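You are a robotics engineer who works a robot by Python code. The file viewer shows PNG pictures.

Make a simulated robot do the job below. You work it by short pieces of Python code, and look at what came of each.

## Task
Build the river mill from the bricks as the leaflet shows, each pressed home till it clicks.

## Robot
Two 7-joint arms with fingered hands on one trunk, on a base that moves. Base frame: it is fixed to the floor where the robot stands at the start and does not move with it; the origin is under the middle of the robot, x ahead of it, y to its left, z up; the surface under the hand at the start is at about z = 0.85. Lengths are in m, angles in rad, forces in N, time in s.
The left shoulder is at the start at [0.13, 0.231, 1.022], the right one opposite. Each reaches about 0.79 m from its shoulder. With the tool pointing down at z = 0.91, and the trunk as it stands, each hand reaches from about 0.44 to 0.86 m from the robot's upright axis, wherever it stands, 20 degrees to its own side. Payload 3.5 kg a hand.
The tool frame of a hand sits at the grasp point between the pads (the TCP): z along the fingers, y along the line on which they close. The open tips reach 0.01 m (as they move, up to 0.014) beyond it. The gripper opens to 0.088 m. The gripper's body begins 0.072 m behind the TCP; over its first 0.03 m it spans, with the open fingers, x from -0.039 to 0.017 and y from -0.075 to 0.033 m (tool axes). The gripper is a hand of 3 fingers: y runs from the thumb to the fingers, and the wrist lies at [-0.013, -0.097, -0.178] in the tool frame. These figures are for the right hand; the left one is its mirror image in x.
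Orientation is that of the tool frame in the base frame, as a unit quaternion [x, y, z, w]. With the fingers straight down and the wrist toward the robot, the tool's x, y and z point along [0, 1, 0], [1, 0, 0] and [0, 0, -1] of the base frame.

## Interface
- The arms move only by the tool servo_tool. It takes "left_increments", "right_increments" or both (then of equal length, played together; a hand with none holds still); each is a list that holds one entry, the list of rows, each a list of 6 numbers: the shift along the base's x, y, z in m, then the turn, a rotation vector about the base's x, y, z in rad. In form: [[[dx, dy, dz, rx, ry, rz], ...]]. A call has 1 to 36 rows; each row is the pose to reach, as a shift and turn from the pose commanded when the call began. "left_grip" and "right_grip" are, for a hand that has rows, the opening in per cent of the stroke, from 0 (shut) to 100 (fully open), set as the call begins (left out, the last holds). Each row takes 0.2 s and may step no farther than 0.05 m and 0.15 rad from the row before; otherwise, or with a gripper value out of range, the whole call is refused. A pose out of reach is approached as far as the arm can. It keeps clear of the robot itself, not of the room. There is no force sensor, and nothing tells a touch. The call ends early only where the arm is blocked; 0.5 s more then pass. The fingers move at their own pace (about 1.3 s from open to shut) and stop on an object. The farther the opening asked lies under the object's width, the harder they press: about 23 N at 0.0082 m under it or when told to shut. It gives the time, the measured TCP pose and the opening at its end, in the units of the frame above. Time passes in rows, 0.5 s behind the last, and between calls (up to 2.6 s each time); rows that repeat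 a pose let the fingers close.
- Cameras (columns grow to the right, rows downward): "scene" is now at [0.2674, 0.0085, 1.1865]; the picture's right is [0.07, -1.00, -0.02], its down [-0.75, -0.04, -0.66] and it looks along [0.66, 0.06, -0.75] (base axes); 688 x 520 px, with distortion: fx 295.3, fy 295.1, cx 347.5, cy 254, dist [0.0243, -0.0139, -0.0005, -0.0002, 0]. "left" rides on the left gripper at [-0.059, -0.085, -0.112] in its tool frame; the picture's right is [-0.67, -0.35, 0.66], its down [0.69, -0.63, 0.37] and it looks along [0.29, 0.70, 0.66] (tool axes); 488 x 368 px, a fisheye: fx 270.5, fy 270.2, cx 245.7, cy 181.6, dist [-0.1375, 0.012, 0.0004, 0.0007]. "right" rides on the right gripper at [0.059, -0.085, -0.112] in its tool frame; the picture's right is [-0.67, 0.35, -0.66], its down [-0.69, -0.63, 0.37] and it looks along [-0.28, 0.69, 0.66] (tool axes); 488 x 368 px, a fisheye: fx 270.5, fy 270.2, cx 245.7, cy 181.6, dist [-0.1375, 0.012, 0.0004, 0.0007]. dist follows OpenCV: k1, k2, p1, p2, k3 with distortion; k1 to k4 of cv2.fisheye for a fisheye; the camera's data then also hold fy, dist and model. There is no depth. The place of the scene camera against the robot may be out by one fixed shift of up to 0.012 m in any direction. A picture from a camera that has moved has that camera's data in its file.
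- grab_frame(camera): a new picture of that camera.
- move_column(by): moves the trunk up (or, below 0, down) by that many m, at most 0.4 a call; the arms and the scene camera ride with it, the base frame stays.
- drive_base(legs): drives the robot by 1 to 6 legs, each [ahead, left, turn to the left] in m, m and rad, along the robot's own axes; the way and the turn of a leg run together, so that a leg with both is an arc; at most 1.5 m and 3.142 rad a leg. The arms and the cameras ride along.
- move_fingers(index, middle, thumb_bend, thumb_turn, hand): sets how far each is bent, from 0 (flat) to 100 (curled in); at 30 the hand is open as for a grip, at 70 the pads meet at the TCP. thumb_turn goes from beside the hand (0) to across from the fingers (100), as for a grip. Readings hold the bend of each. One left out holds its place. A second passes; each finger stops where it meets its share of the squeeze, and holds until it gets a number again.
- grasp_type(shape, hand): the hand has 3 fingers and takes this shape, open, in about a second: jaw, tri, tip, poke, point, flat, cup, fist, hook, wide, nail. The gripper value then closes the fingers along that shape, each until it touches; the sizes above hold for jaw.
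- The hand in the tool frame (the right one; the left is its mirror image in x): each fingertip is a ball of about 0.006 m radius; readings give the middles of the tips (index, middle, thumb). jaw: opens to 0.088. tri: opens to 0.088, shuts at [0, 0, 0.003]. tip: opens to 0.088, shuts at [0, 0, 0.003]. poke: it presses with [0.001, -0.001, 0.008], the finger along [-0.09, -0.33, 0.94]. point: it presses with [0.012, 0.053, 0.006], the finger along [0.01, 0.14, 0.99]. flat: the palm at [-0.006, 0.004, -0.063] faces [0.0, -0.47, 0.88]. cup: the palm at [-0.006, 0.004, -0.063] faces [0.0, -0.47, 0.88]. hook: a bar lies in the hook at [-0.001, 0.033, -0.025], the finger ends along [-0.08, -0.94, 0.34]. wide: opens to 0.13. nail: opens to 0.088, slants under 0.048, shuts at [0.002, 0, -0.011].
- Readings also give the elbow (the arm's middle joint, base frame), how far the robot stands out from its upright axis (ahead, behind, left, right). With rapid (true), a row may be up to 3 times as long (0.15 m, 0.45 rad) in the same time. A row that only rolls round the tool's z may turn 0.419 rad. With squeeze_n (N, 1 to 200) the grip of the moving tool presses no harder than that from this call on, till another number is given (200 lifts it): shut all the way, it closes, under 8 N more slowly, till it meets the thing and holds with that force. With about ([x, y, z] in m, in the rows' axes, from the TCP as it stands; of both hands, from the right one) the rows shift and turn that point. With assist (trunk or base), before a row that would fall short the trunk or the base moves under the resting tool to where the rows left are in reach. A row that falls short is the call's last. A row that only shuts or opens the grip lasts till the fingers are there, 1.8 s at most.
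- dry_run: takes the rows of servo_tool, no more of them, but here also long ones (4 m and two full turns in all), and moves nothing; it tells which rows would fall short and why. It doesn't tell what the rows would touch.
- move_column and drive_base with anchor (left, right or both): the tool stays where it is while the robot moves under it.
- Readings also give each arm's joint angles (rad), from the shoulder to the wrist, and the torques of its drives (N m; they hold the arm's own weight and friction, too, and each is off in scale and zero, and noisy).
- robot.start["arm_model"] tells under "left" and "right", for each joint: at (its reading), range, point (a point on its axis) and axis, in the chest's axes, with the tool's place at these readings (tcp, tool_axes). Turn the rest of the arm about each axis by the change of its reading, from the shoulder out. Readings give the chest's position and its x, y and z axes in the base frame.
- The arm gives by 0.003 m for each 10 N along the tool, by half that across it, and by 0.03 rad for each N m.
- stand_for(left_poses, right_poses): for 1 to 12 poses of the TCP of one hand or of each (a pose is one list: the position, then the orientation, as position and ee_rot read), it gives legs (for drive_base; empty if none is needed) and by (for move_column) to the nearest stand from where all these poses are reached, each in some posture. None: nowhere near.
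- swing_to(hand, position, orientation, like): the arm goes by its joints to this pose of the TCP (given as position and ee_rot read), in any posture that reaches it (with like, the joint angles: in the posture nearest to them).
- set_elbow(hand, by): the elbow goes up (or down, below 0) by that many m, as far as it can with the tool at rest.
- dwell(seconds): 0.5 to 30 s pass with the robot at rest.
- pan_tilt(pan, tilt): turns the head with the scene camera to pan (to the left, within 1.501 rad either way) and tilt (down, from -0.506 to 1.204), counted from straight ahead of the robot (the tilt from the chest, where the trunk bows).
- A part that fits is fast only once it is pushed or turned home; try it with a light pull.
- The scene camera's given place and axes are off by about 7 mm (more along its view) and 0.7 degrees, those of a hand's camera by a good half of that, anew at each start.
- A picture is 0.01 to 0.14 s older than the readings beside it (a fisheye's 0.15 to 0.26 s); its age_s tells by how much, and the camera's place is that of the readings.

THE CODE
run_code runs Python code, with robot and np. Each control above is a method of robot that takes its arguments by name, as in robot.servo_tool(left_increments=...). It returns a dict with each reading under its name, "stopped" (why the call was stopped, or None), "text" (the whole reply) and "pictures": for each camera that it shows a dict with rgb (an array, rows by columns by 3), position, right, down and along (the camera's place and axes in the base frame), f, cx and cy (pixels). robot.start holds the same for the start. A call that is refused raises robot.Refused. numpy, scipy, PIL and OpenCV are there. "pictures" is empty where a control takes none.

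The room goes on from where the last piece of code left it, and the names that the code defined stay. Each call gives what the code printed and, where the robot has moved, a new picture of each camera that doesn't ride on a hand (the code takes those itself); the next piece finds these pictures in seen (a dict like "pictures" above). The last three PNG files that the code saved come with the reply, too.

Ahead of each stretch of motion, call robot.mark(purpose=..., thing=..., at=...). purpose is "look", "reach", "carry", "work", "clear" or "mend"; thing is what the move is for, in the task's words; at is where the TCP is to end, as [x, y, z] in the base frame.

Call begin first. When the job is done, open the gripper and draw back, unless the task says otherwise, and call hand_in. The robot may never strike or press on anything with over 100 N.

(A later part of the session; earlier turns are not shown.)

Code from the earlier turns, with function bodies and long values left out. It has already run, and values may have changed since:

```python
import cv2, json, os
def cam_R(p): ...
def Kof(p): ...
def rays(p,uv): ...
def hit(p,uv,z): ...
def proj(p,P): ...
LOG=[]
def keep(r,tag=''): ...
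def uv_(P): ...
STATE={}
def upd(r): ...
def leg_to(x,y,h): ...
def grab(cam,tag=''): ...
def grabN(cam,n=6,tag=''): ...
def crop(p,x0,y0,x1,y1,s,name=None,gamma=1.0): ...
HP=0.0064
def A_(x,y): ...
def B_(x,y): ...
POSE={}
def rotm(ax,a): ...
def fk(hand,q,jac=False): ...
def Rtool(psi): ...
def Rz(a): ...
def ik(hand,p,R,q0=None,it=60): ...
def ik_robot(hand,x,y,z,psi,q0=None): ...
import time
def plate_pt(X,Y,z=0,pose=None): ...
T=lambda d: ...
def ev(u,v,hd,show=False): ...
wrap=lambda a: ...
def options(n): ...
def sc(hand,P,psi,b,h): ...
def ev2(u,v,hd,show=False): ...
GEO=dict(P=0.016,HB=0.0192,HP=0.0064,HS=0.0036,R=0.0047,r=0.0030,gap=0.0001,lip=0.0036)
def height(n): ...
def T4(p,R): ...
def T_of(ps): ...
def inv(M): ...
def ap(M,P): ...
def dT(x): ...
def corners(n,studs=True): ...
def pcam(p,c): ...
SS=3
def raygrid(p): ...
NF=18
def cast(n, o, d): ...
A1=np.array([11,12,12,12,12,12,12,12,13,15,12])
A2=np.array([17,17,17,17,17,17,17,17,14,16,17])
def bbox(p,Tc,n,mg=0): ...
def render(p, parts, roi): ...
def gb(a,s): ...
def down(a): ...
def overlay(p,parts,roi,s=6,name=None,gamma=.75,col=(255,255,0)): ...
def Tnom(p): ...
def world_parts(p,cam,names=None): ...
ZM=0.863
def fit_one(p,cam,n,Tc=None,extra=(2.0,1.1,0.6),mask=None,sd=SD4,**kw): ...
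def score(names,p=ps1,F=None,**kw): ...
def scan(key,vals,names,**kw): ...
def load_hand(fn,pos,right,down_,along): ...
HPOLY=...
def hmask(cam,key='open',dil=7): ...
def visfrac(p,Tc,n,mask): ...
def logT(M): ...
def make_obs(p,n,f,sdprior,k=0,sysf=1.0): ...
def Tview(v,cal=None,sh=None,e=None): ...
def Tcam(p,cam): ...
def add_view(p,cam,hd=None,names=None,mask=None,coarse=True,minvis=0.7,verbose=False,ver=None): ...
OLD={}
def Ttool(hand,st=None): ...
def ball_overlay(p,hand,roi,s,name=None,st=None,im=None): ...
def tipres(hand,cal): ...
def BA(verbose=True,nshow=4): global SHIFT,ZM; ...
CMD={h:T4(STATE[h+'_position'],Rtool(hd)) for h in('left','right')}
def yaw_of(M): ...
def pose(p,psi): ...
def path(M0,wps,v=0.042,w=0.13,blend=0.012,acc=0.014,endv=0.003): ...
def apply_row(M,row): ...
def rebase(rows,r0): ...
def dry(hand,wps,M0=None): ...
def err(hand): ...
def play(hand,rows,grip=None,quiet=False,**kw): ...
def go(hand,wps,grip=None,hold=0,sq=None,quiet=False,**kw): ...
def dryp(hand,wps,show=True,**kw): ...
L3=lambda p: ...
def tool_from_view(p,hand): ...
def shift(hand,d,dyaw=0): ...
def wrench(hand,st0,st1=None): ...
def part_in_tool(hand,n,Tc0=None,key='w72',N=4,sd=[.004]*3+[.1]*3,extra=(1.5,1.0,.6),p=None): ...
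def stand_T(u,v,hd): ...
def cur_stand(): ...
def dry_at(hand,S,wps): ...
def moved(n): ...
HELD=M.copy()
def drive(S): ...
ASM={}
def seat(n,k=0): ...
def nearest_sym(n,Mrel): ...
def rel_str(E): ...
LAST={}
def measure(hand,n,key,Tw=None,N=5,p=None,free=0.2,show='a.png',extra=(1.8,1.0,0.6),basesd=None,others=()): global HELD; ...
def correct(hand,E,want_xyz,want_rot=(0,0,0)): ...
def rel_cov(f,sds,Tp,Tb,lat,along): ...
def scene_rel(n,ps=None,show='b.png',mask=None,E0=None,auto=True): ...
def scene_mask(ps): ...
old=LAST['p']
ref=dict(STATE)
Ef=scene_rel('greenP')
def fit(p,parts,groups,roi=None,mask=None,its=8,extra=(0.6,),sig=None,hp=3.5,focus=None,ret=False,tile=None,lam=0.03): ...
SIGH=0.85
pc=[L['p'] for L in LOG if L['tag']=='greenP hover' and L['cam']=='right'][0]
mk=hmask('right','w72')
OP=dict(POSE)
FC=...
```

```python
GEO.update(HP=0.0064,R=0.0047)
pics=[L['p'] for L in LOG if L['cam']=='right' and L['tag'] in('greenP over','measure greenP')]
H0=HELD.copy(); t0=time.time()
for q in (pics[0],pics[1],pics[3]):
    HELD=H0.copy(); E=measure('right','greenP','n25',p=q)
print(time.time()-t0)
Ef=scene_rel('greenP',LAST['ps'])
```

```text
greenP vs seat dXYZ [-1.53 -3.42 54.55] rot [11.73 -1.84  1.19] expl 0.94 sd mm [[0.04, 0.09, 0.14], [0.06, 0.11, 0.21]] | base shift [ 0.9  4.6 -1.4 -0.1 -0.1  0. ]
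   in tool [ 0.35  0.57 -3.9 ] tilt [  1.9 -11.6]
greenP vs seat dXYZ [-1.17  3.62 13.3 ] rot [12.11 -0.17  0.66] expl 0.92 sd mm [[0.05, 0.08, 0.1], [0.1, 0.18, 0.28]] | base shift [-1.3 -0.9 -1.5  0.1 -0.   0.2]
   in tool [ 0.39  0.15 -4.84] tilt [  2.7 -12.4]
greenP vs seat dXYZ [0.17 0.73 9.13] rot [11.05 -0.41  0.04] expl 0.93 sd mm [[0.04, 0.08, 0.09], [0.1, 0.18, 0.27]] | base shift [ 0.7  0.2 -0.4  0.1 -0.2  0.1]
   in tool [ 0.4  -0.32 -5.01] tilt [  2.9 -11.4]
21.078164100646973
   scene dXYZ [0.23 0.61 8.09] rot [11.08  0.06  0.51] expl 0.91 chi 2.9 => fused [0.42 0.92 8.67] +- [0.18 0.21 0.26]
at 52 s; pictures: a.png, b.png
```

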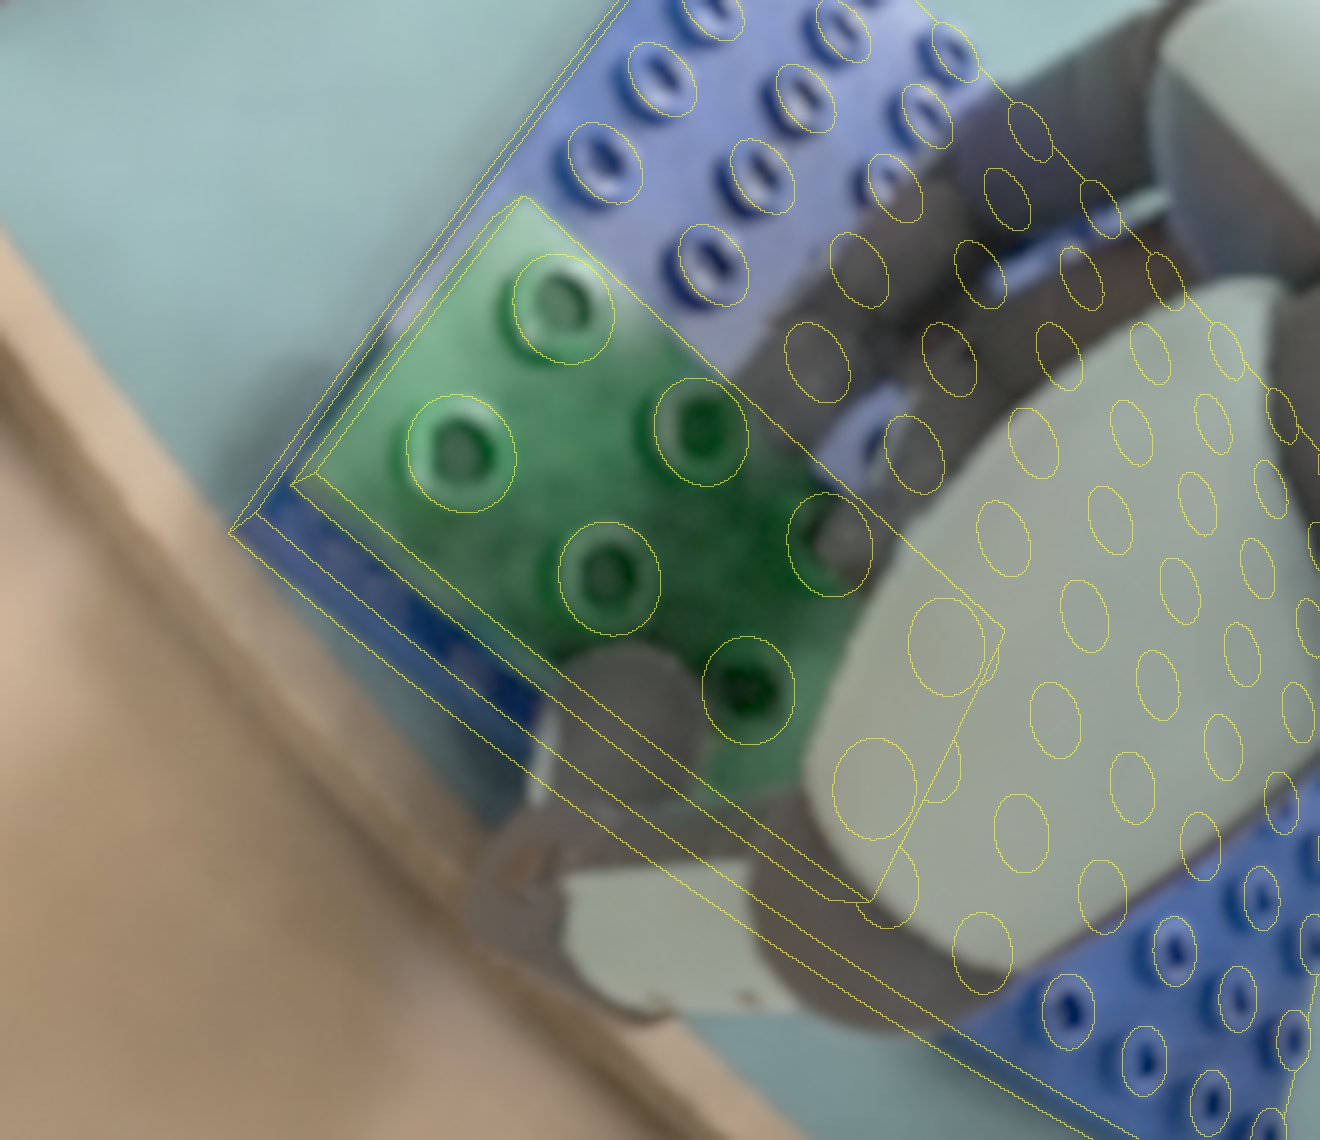

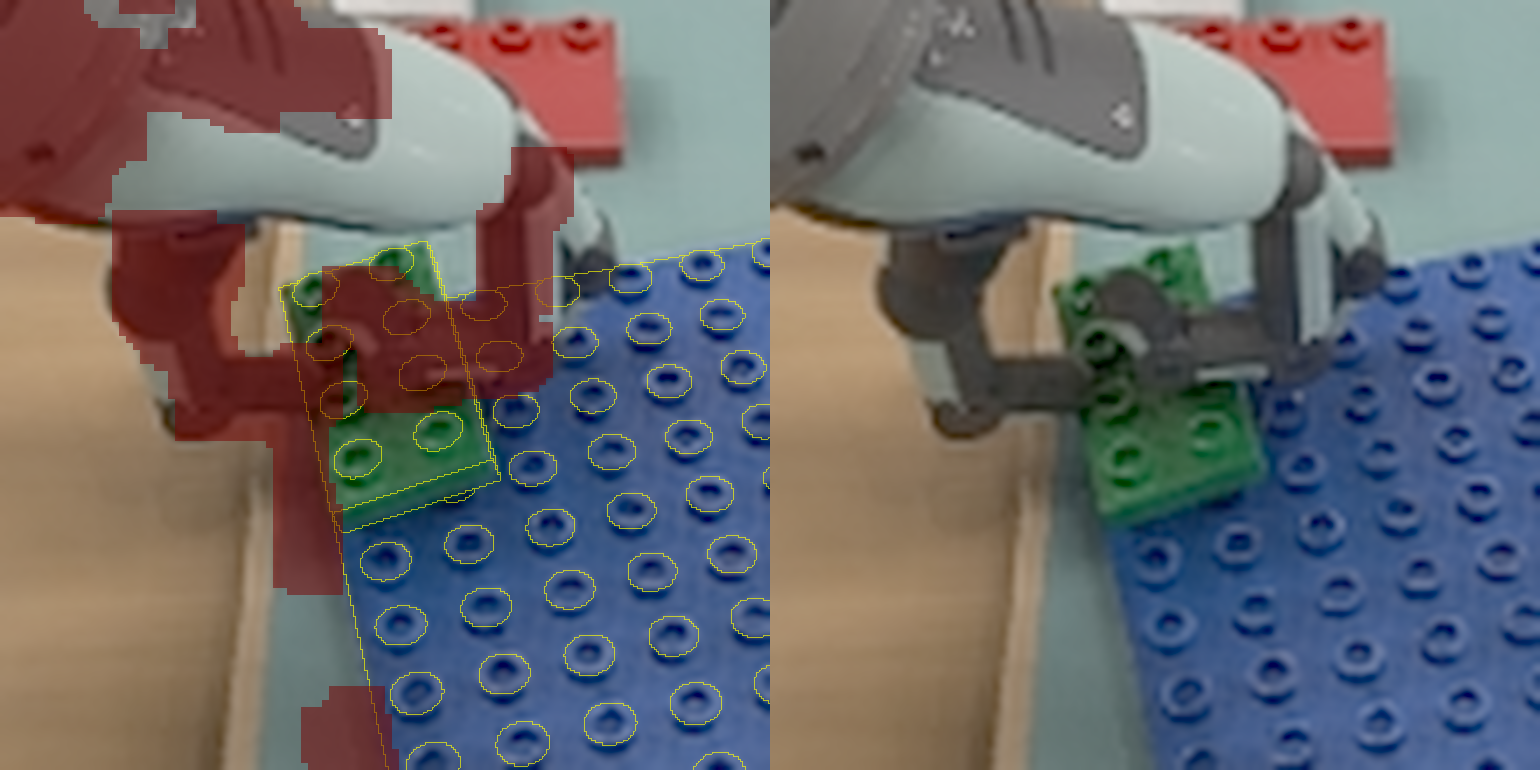

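```python
e=logT(Ef); tilt=np.degrees(e[3:5])
go('right',[correct('right',Ef,[0,-0.0003,0.0075],(tilt[0],tilt[1],0)),correct('right',Ef,[0,-0.0003,0.0045],(tilt[0],tilt[1],0))],v=0.002,acc=0.002,endv=0.001,blend=0); print(wrench('right',ref))
E=measure('right','greenP','n25'); Ef=scene_rel('greenP')
```

```text
t53.4 right cmd [0.8015 0.3531 0.8644] psi -78.9 err [ 0.16  3.37  1.88  0.19 -0.    0.28] gap 0.0228 elbow z 1.1023
[-0.2861  0.1728  4.0377]
greenP vs seat dXYZ [0.21 0.54 4.13] rot [12.92  0.03  0.07] expl 0.93 sd mm [[0.04, 0.08, 0.09], [0.12, 0.21, 0.33]] | base shift [ 0.3 -1.4  0.5  0.1 -0.   0.6]
   in tool [ 0.49  0.52 -4.19] tilt [  2.3 -13.2]
   scene dXYZ [-0.56  0.06  4.53] rot [12.68  0.18  0.42] expl 0.91 chi 0.9 => fused [-0.12  0.02  4.84] +- [0.18 0.22 0.27]
at 53 s; pictures: scene, a.png, b.png
```

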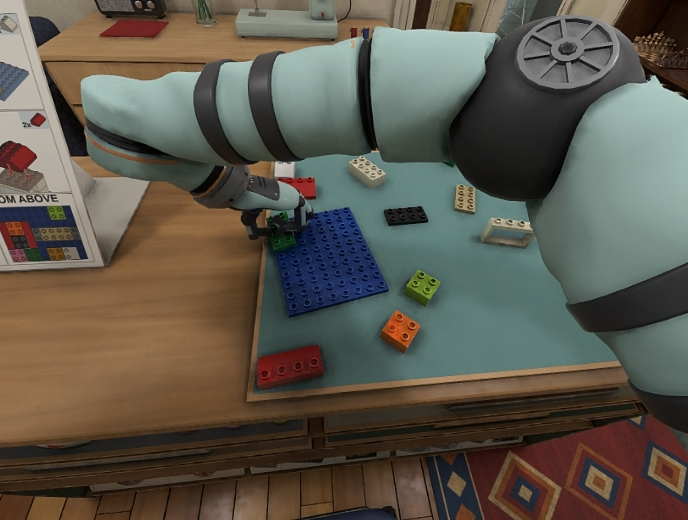

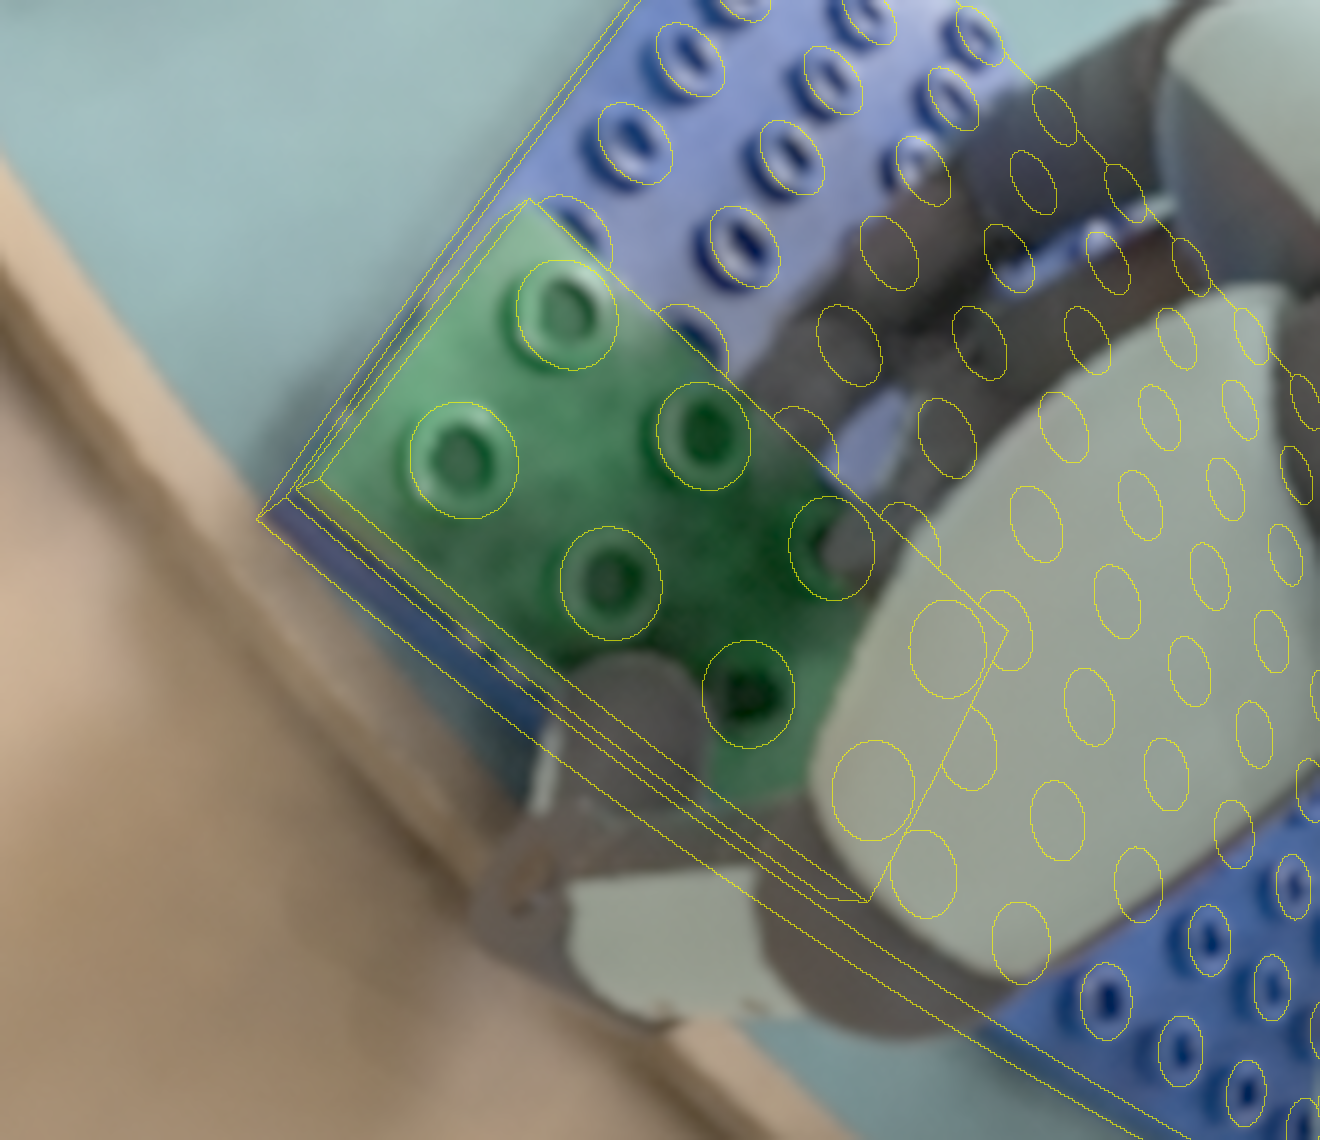

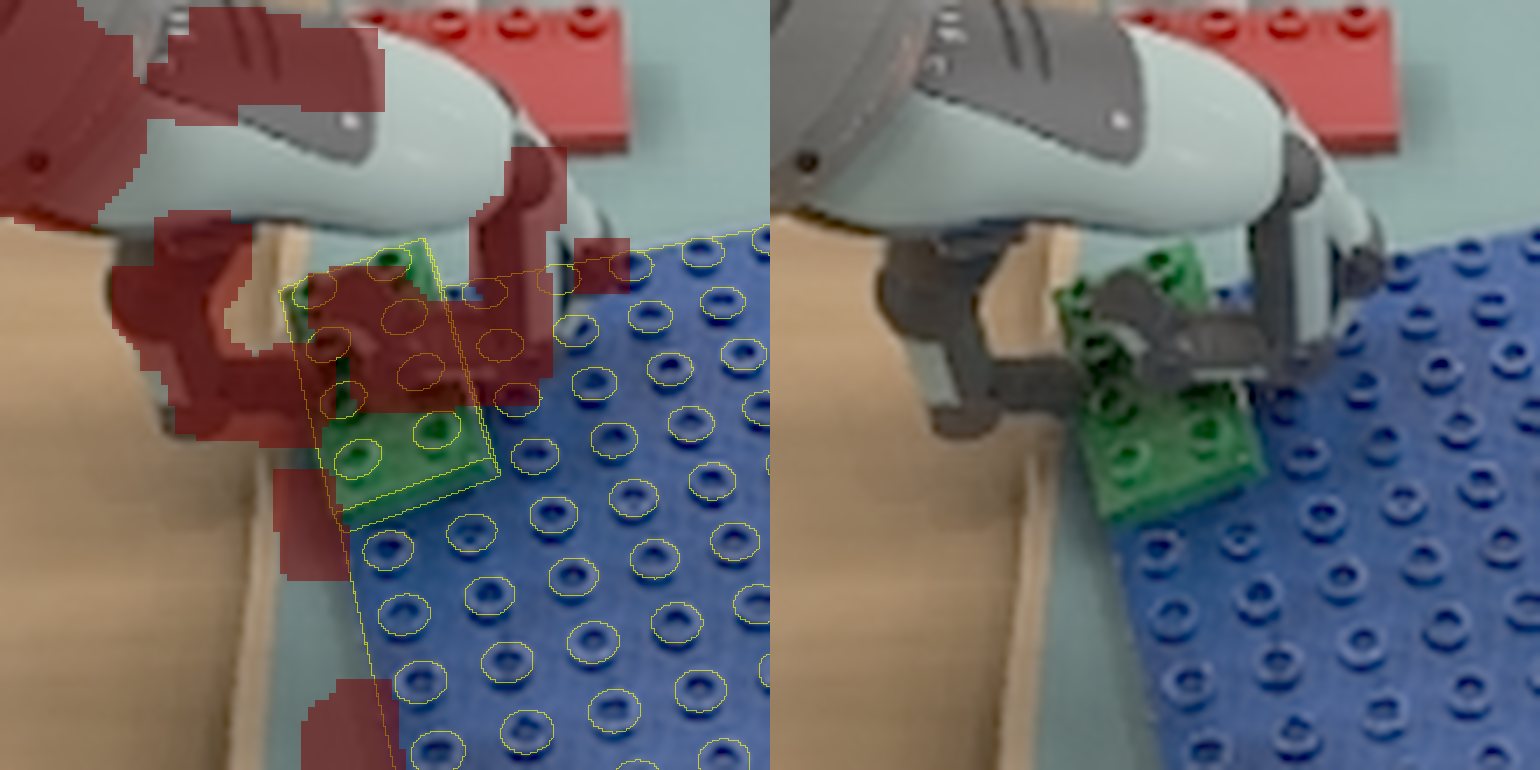

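```python
robot.mark(purpose="clear",thing="green 2x4 plate",at=L3(CMD['right'][:3,3]+[0,0,.012]))
play('right',[[0,0,0.0008,0,0,0],[0,0,0.001,0,0,0],[0,0,0.0012,0,0,0],[0,0,0.004,0,0,0],[0,0,0.009,0,0,0],[0,0,0.014,0,0,0]],grip=46); print(wrench('right',ref))
def loose(hand,n,key,z=0.002,s=0,**kw):
    Tw=T_of(POSE['base'])@T4([0,0,z],np.eye(3))@seat(n,s); return measure(hand,n,key,Tw=Tw,**kw)
E=loose('right','greenP','n42'); Ef=scene_rel('greenP')
```

```text
t55.6 right cmd [0.8015 0.3531 0.8784] psi -78.9 err [ 1.26  3.87 -1.12  0.31 -0.01  0.28] gap 0.0409 elbow z 1.112
[-0.1411  1.1566  0.5541]
greenP vs seat dXYZ [ 0.28 -0.15  4.54] rot [11.35 -0.9  -0.72] expl 0.92 sd mm [[0.05, 0.09, 0.1], [0.11, 0.15, 0.25]] | base shift [-0.1  0.  -0.1  0.1 -0.1 -0.1]
   scene dXYZ [-1.06  0.09  3.61] rot [12.68 -0.15 -0.55] expl 0.91 chi 1.1 => fused [ 0.19 -0.17  4.69] +- [0.17 0.2  0.26]
at 56 s; pictures: scene, a.png, b.png
```

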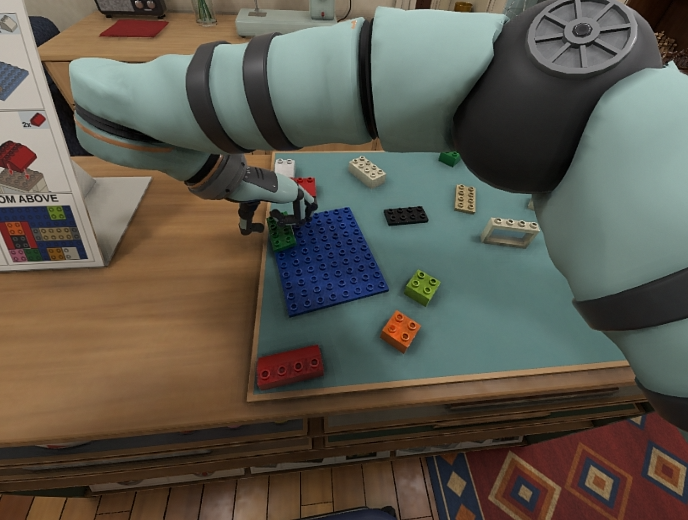

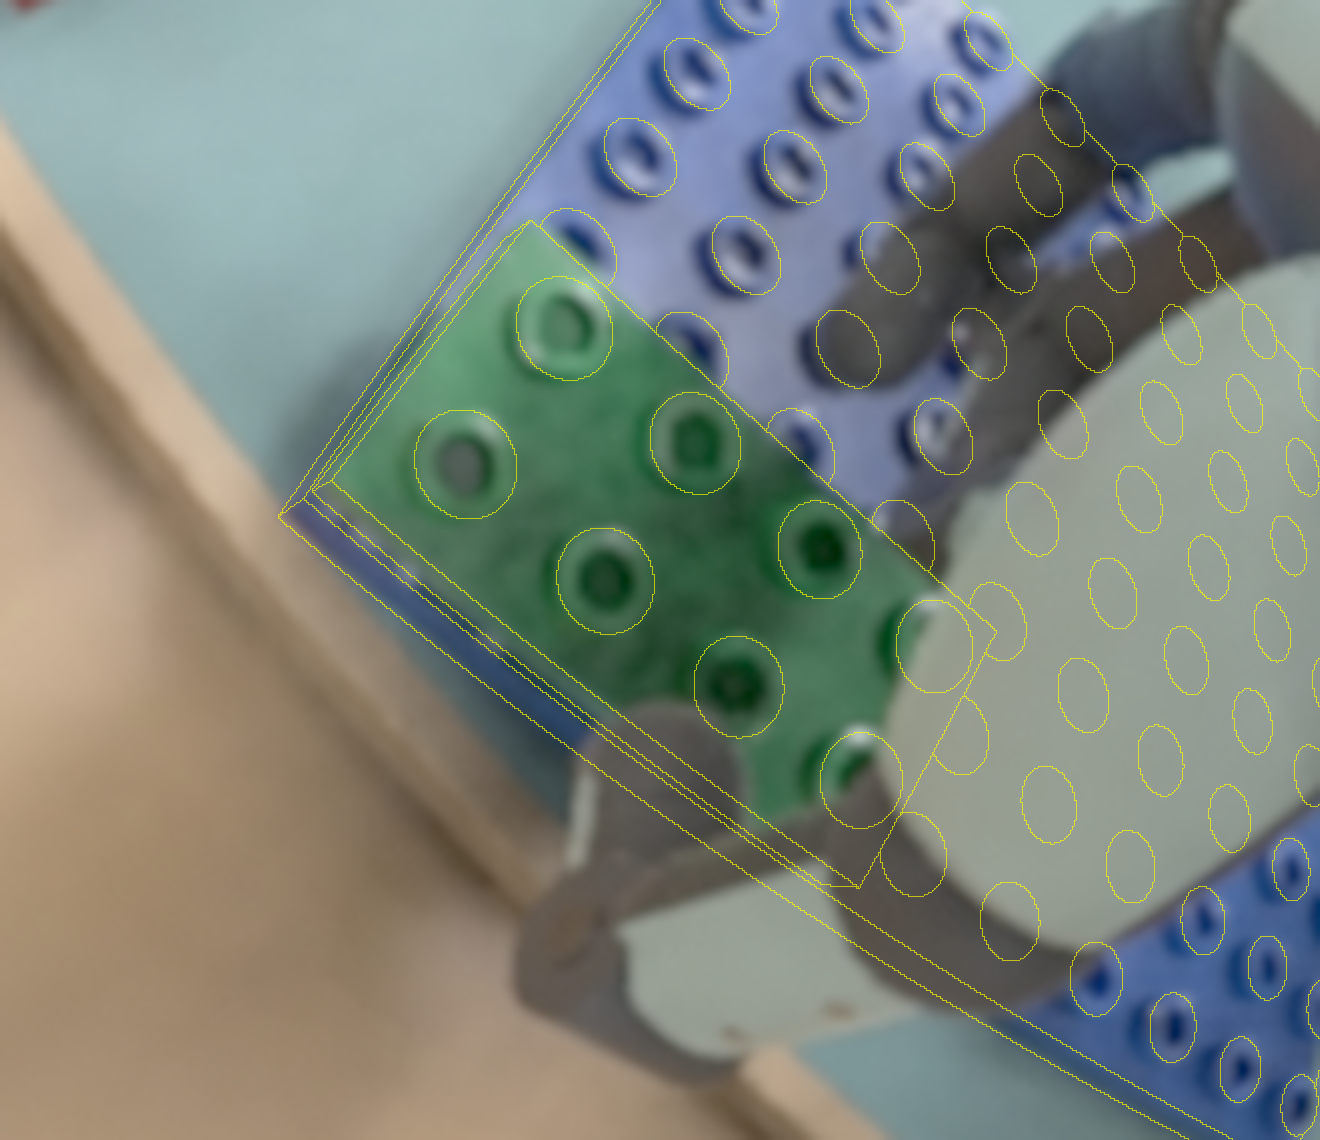

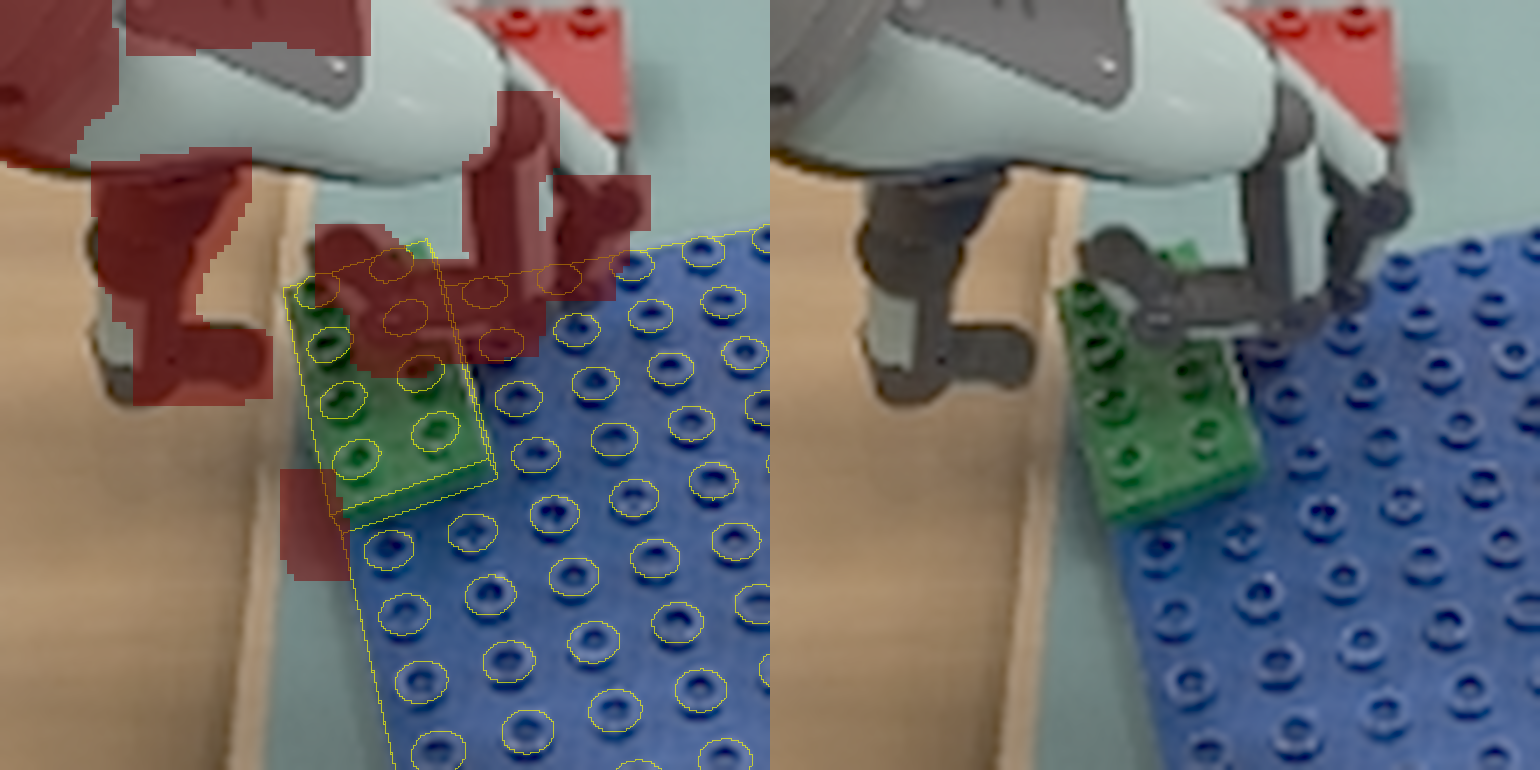

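```python
def seat_cmd(hand,n):
    """the seat's frame (plate axes) in my commanded coordinates, from the last hand picture"""
    Ms=CMD[hand]@LAST['Tb_tool']@T4(seat(n)[:3,3],np.eye(3)); Ms[:3,:3]=Rz(np.arctan2(Ms[1,0],Ms[0,0])); return Ms
Sc=seat_cmd('right','greenP'); psi=np.arctan2(Sc[1,0],Sc[0,0])+np.pi/2; print(Sc[:3,3],CMD['right'][:3,3]-Sc[:3,3])
pc_=Sc[:3,3]+Sc[:3,:3]@[0,0.002,0]-Rtool(psi)@[-0.001,0,0]
robot.mark(purpose="work",thing="green 2x4 plate",at=L3(pc_+[0,0,.016]))
go('right',[pose(pc_+[0,0,.034],psi)],v=0.015)
r=upd(robot.grasp_type(shape='jaw',hand='right'))
play('right',np.zeros((1,6)),grip=0,squeeze_n=200); print(STATE['right_fingertips']); 
go('right',[pose(pc_+[0,0,.025],psi)],v=0.006); ref=dict(STATE)
go('right',[pose(pc_+[0,0,.018],psi)],v=0.003); print(wrench('right',ref),STATE['right_fingertips'])
pr=grabN('right',5,'press'); crop(pr,140,130,360,340,5,'a.png',.55); ps=grabN('scene',5,'press'); crop(ps,230,170,340,280,8,'b.png',.55);
```

```text
[0.8017 0.3524 0.8678] [-0.0001  0.0008  0.0107]
t56.6 right cmd [0.8023 0.3502 0.9018] psi -77.9 err [ 1.58  3.09  0.25 -0.12 -0.1   0.28] gap 0.0409 elbow z 1.1272
t63.1 right cmd [0.8023 0.3502 0.9018] psi -77.9 err [ 1.58  3.09  0.05 -0.13 -0.22  0.28] gap 0.012 elbow z 1.1263
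[[0.0056, 0.0379, 0.0043], [-0.0093, 0.0017, 0.0024], [0.0012, -0.0026, 0.0016]]
t64.3 right cmd [0.8023 0.3502 0.8928] psi -77.9 err [ 0.68  3.89 -0.15 -0.13 -0.22  0.28] gap 0.0027 elbow z 1.124
t65.4 right cmd [0.8023 0.3502 0.8858] psi -77.9 err [ 1.68  2.49  0.35 -0.13 -0.22  0.28] gap 0.0 elbow z 1.121
[ 0.3039 -0.3466  2.5824] [[0.0053, 0.0077, 0.0044], [-0.0093, 0.0017, 0.0024], [0.0007, -0.0035, 0.0017]]
at 66 s; pictures: scene, a.png, b.png
```

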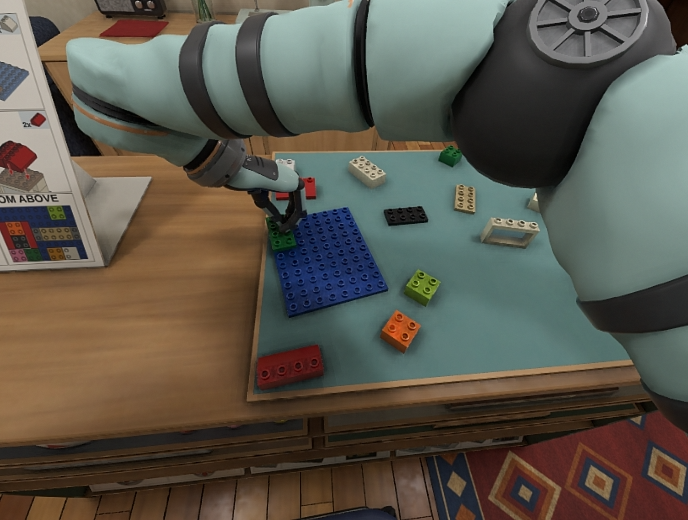

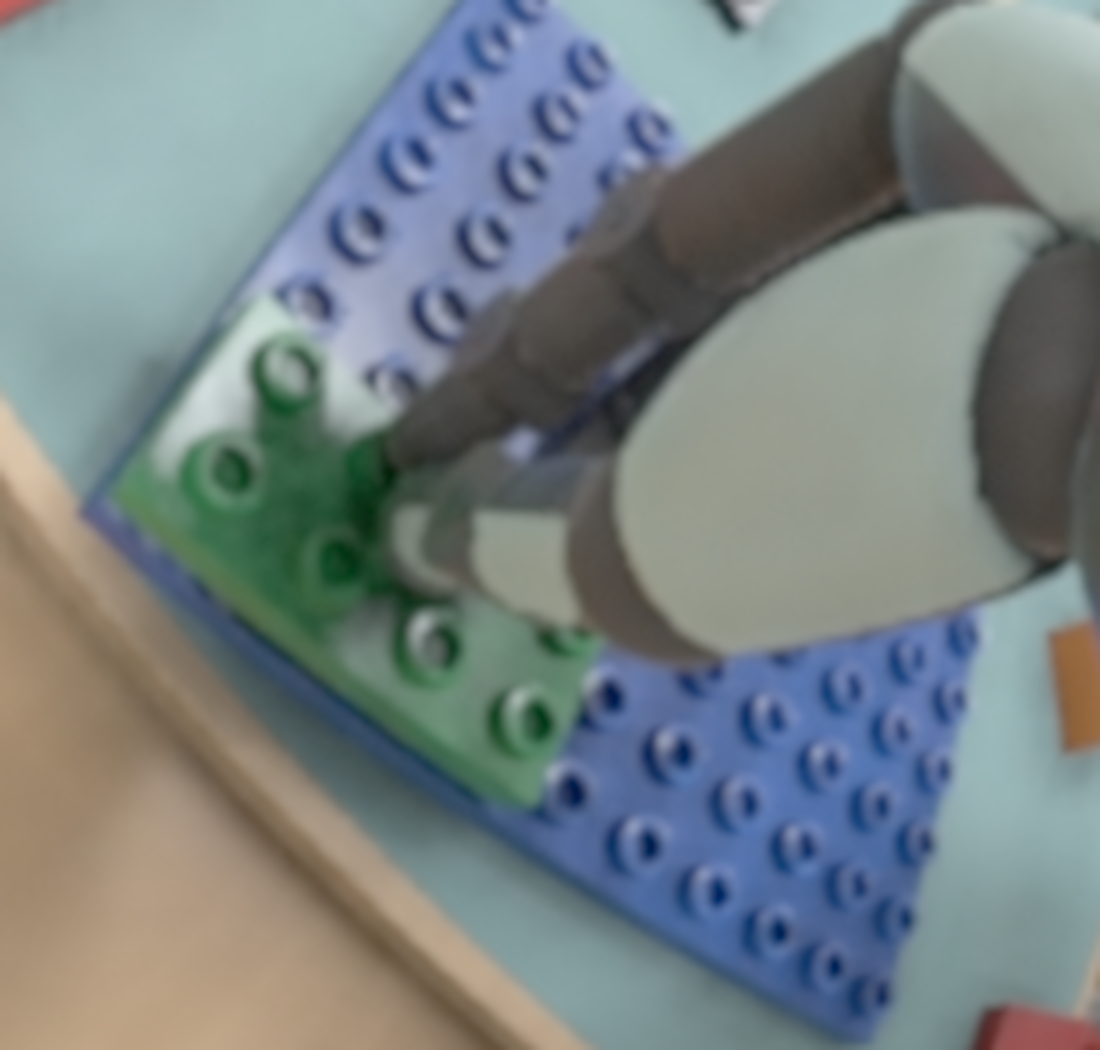

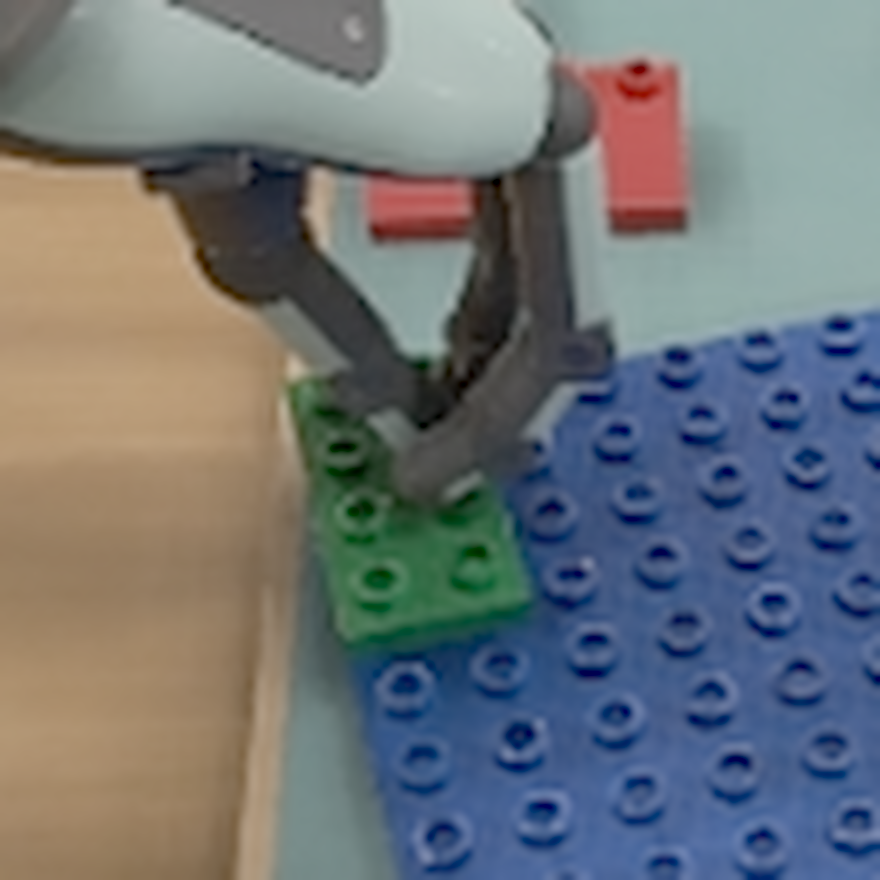

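```python
HPOLY['shut']=np.array([(385,450),(440,380),(500,290),(560,250),(650,170),(890,30),(950,0),(1200,20),(1740,300),(1740,1190),(1300,1190),(1300,800),(1050,570),(950,620),(700,668),(610,650),(570,625),(470,600),(400,575),(380,520)])/5+[140,130]
E=loose('right','greenP','shut',show=None)
for dz in(0.003,0.003):
    go('right',[shift('right',[0,0,-dz])],v=0.002); print(wrench('right',ref),STATE['right_fingertips'])
    E=loose('right','greenP','shut'); print('  tool over base top',(inv(LAST['Tb_tool'])[2,3]-HP)*1e3)
Ef=scene_rel('greenP')
```

```text
greenP vs seat dXYZ [ 0.03 -0.11  2.74] rot [-2.3   0.52 -0.63] expl 0.94 sd mm [[0.04, 0.06, 0.07], [0.09, 0.15, 0.16]] | base shift [-0.  -0.1 -0.2  0.2 -0.1  0. ]
t66.4 right cmd [0.8023 0.3502 0.8828] psi -77.9 err [ 2.58  3.09 -0.35 -0.13 -0.22  0.28] gap 0.0 elbow z 1.1168
[ 0.553  -0.3934 -0.7541] [[0.0041, -0.0057, -0.0021], [-0.0087, -0.0061, -0.0022], [-0.001, 0.0182, -0.008]]
greenP vs seat dXYZ [-1.21 -2.33 -0.8 ] rot [-8.55  0.23 -1.84] expl 0.65 sd mm [[0.12, 0.16, 0.19], [0.17, 0.31, 0.29]] | base shift [ 2.1 -3.2 -0.  -0.2 -0.   1.3]
  tool over base top 17.534616414305745
t67.3 right cmd [0.8023 0.3502 0.8798] psi -77.9 err [ 0.98  3.69  1.35 -0.13 -0.22  0.28] gap 0.0 elbow z 1.1157
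[1.2053 0.234  0.7759] [[0.0047, -0.0109, -0.0056], [-0.0076, -0.0083, -0.0015], [-0.0022, 0.0219, -0.0099]]
greenP vs seat dXYZ [-0.91 -1.89  6.  ] rot [-10.6    6.12   2.51] expl 0.78 sd mm [[0.09, 0.12, 0.13], [0.22, 0.31, 0.27]] | base shift [-1.9 -3.6  3.  -0.   0.7  0.6]
  tool over base top 11.6185849715667
   scene dXYZ [-0.98 -0.97  6.  ] rot [-9.1   7.06  1.67] expl 0.91 chi 4.6 => fused [-0.84 -1.51  5.77] +- [0.19 0.22 0.29]
at 67 s; pictures: scene, a.png, b.png
```

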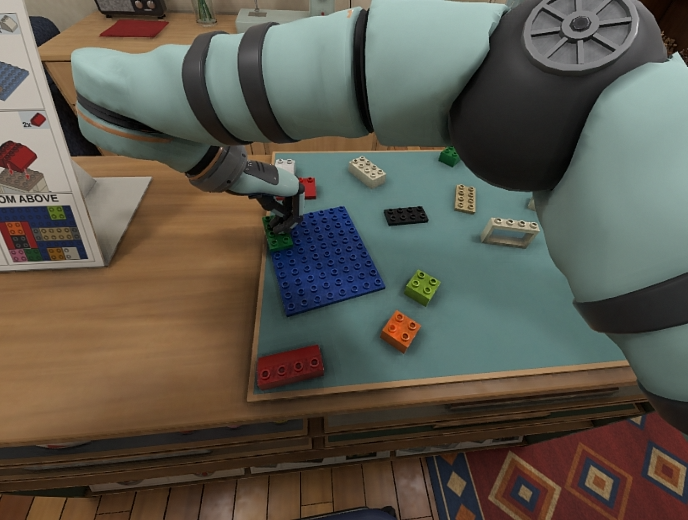

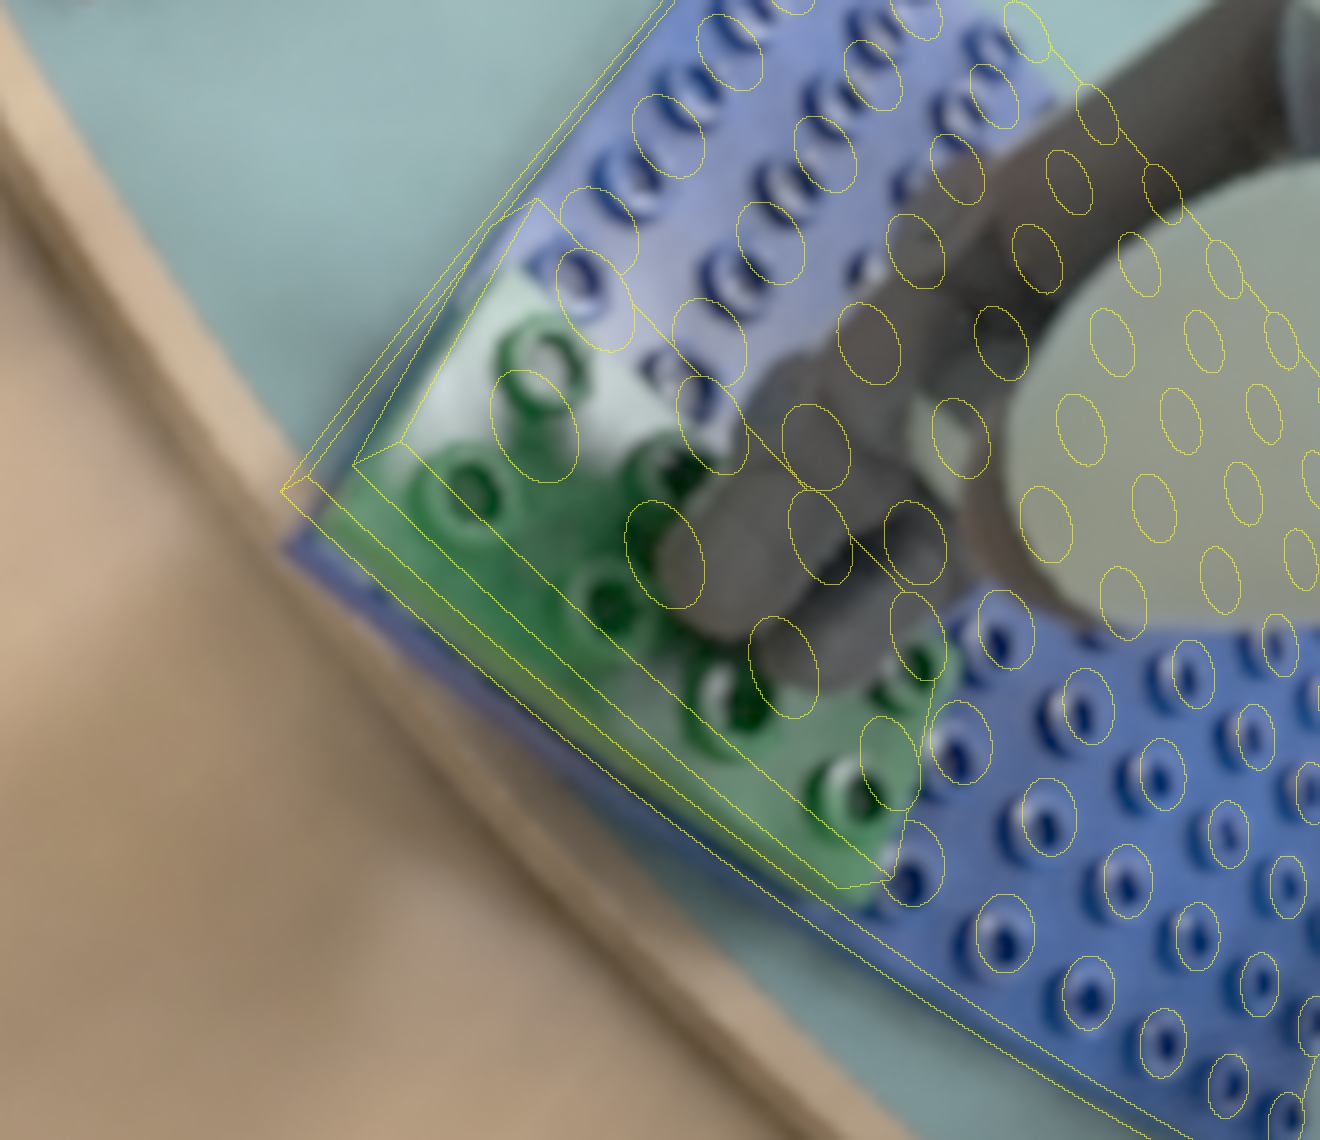

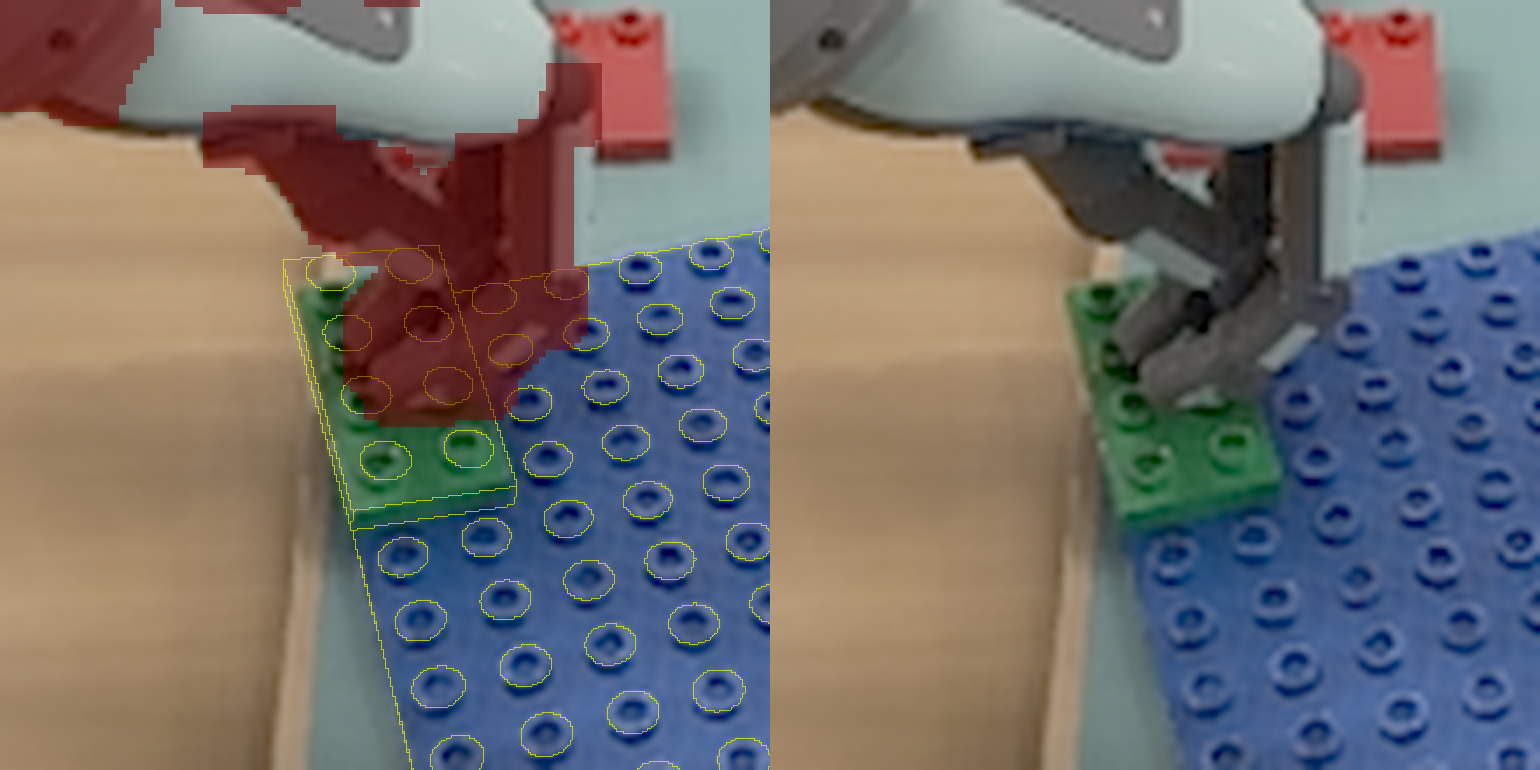

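```python
robot.mark(purpose="mend",thing="green 2x4 plate",at=L3(CMD['right'][:3,3]+[0,0,.025]))
go('right',[shift('right',[0,0,0.025])],v=0.012)
r=upd(robot.grasp_type(shape='poke',hand='right')); print(r['t'],r['right_fingertips'],r['right_bend'],r['right_finger_gap'])
pr=grabN('right',5,'poke'); ps=grabN('scene',6,'poke')
def refit_base(ps,extra=(3,1.8,1.0,0.6),names=None):
    Tw=Tcam(ps,'scene'); Tb=inv(Tw)@T_of(POSE['base']); parts=[('base',Tb)]+[(m,Tb@A) for m,A in ASM.items()]
    f=fit(ps,parts,[dict(idx=list(range(len(parts))),T=Tb,sd=[.01,.01,.0003,.001,.001,.1])],extra=extra,mask=scene_mask(ps)); M=Tw@f['parts'][0][1]
    print('base moved',(f['groups'][0]['x']*[1e3,1e3,1e3,57.3,57.3,57.3]).round(2),f"expl {f['expl']:.2f}"); return np.array([M[0,3],M[1,3],ZM,np.arctan2(M[1,0],M[0,0])]),f
moved('base'); POSE['base'],f=refit_base(ps)
overlay(ps,f['parts']+[('greenP',f['parts'][0][1]@seat('greenP'))],(225,160,400,325),7,'b.png',gamma=.6)
Ti=inv(Tcam(pr,'right')); Tb=Ti@T_of(POSE['base']); im=overlay(pr,[('base',Tb),('greenP',Tb@seat('greenP'))],(110,110,350,345),5); ball_overlay(pr,'right',(110,110,350,345),5,'a.png',im=im);
```

```text
t68.4 right cmd [0.8023 0.3502 0.9048] psi -77.9 err [ 1.38  2.99  0.15 -0.12 -0.1   0.28] gap 0.0 elbow z 1.1325
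70.0 [[0.0058, 0.003, 0.004], [-0.0087, -0.0029, -0.0331], [0.0071, 0.0204, -0.0381]] [69.0, 88.0, 100.0, 100.0] 0.0
base moved [-3.14 -5.09 -0.06 -0.03  0.04  1.96] expl 0.91
at 70 s; pictures: scene, b.png, a.png
```

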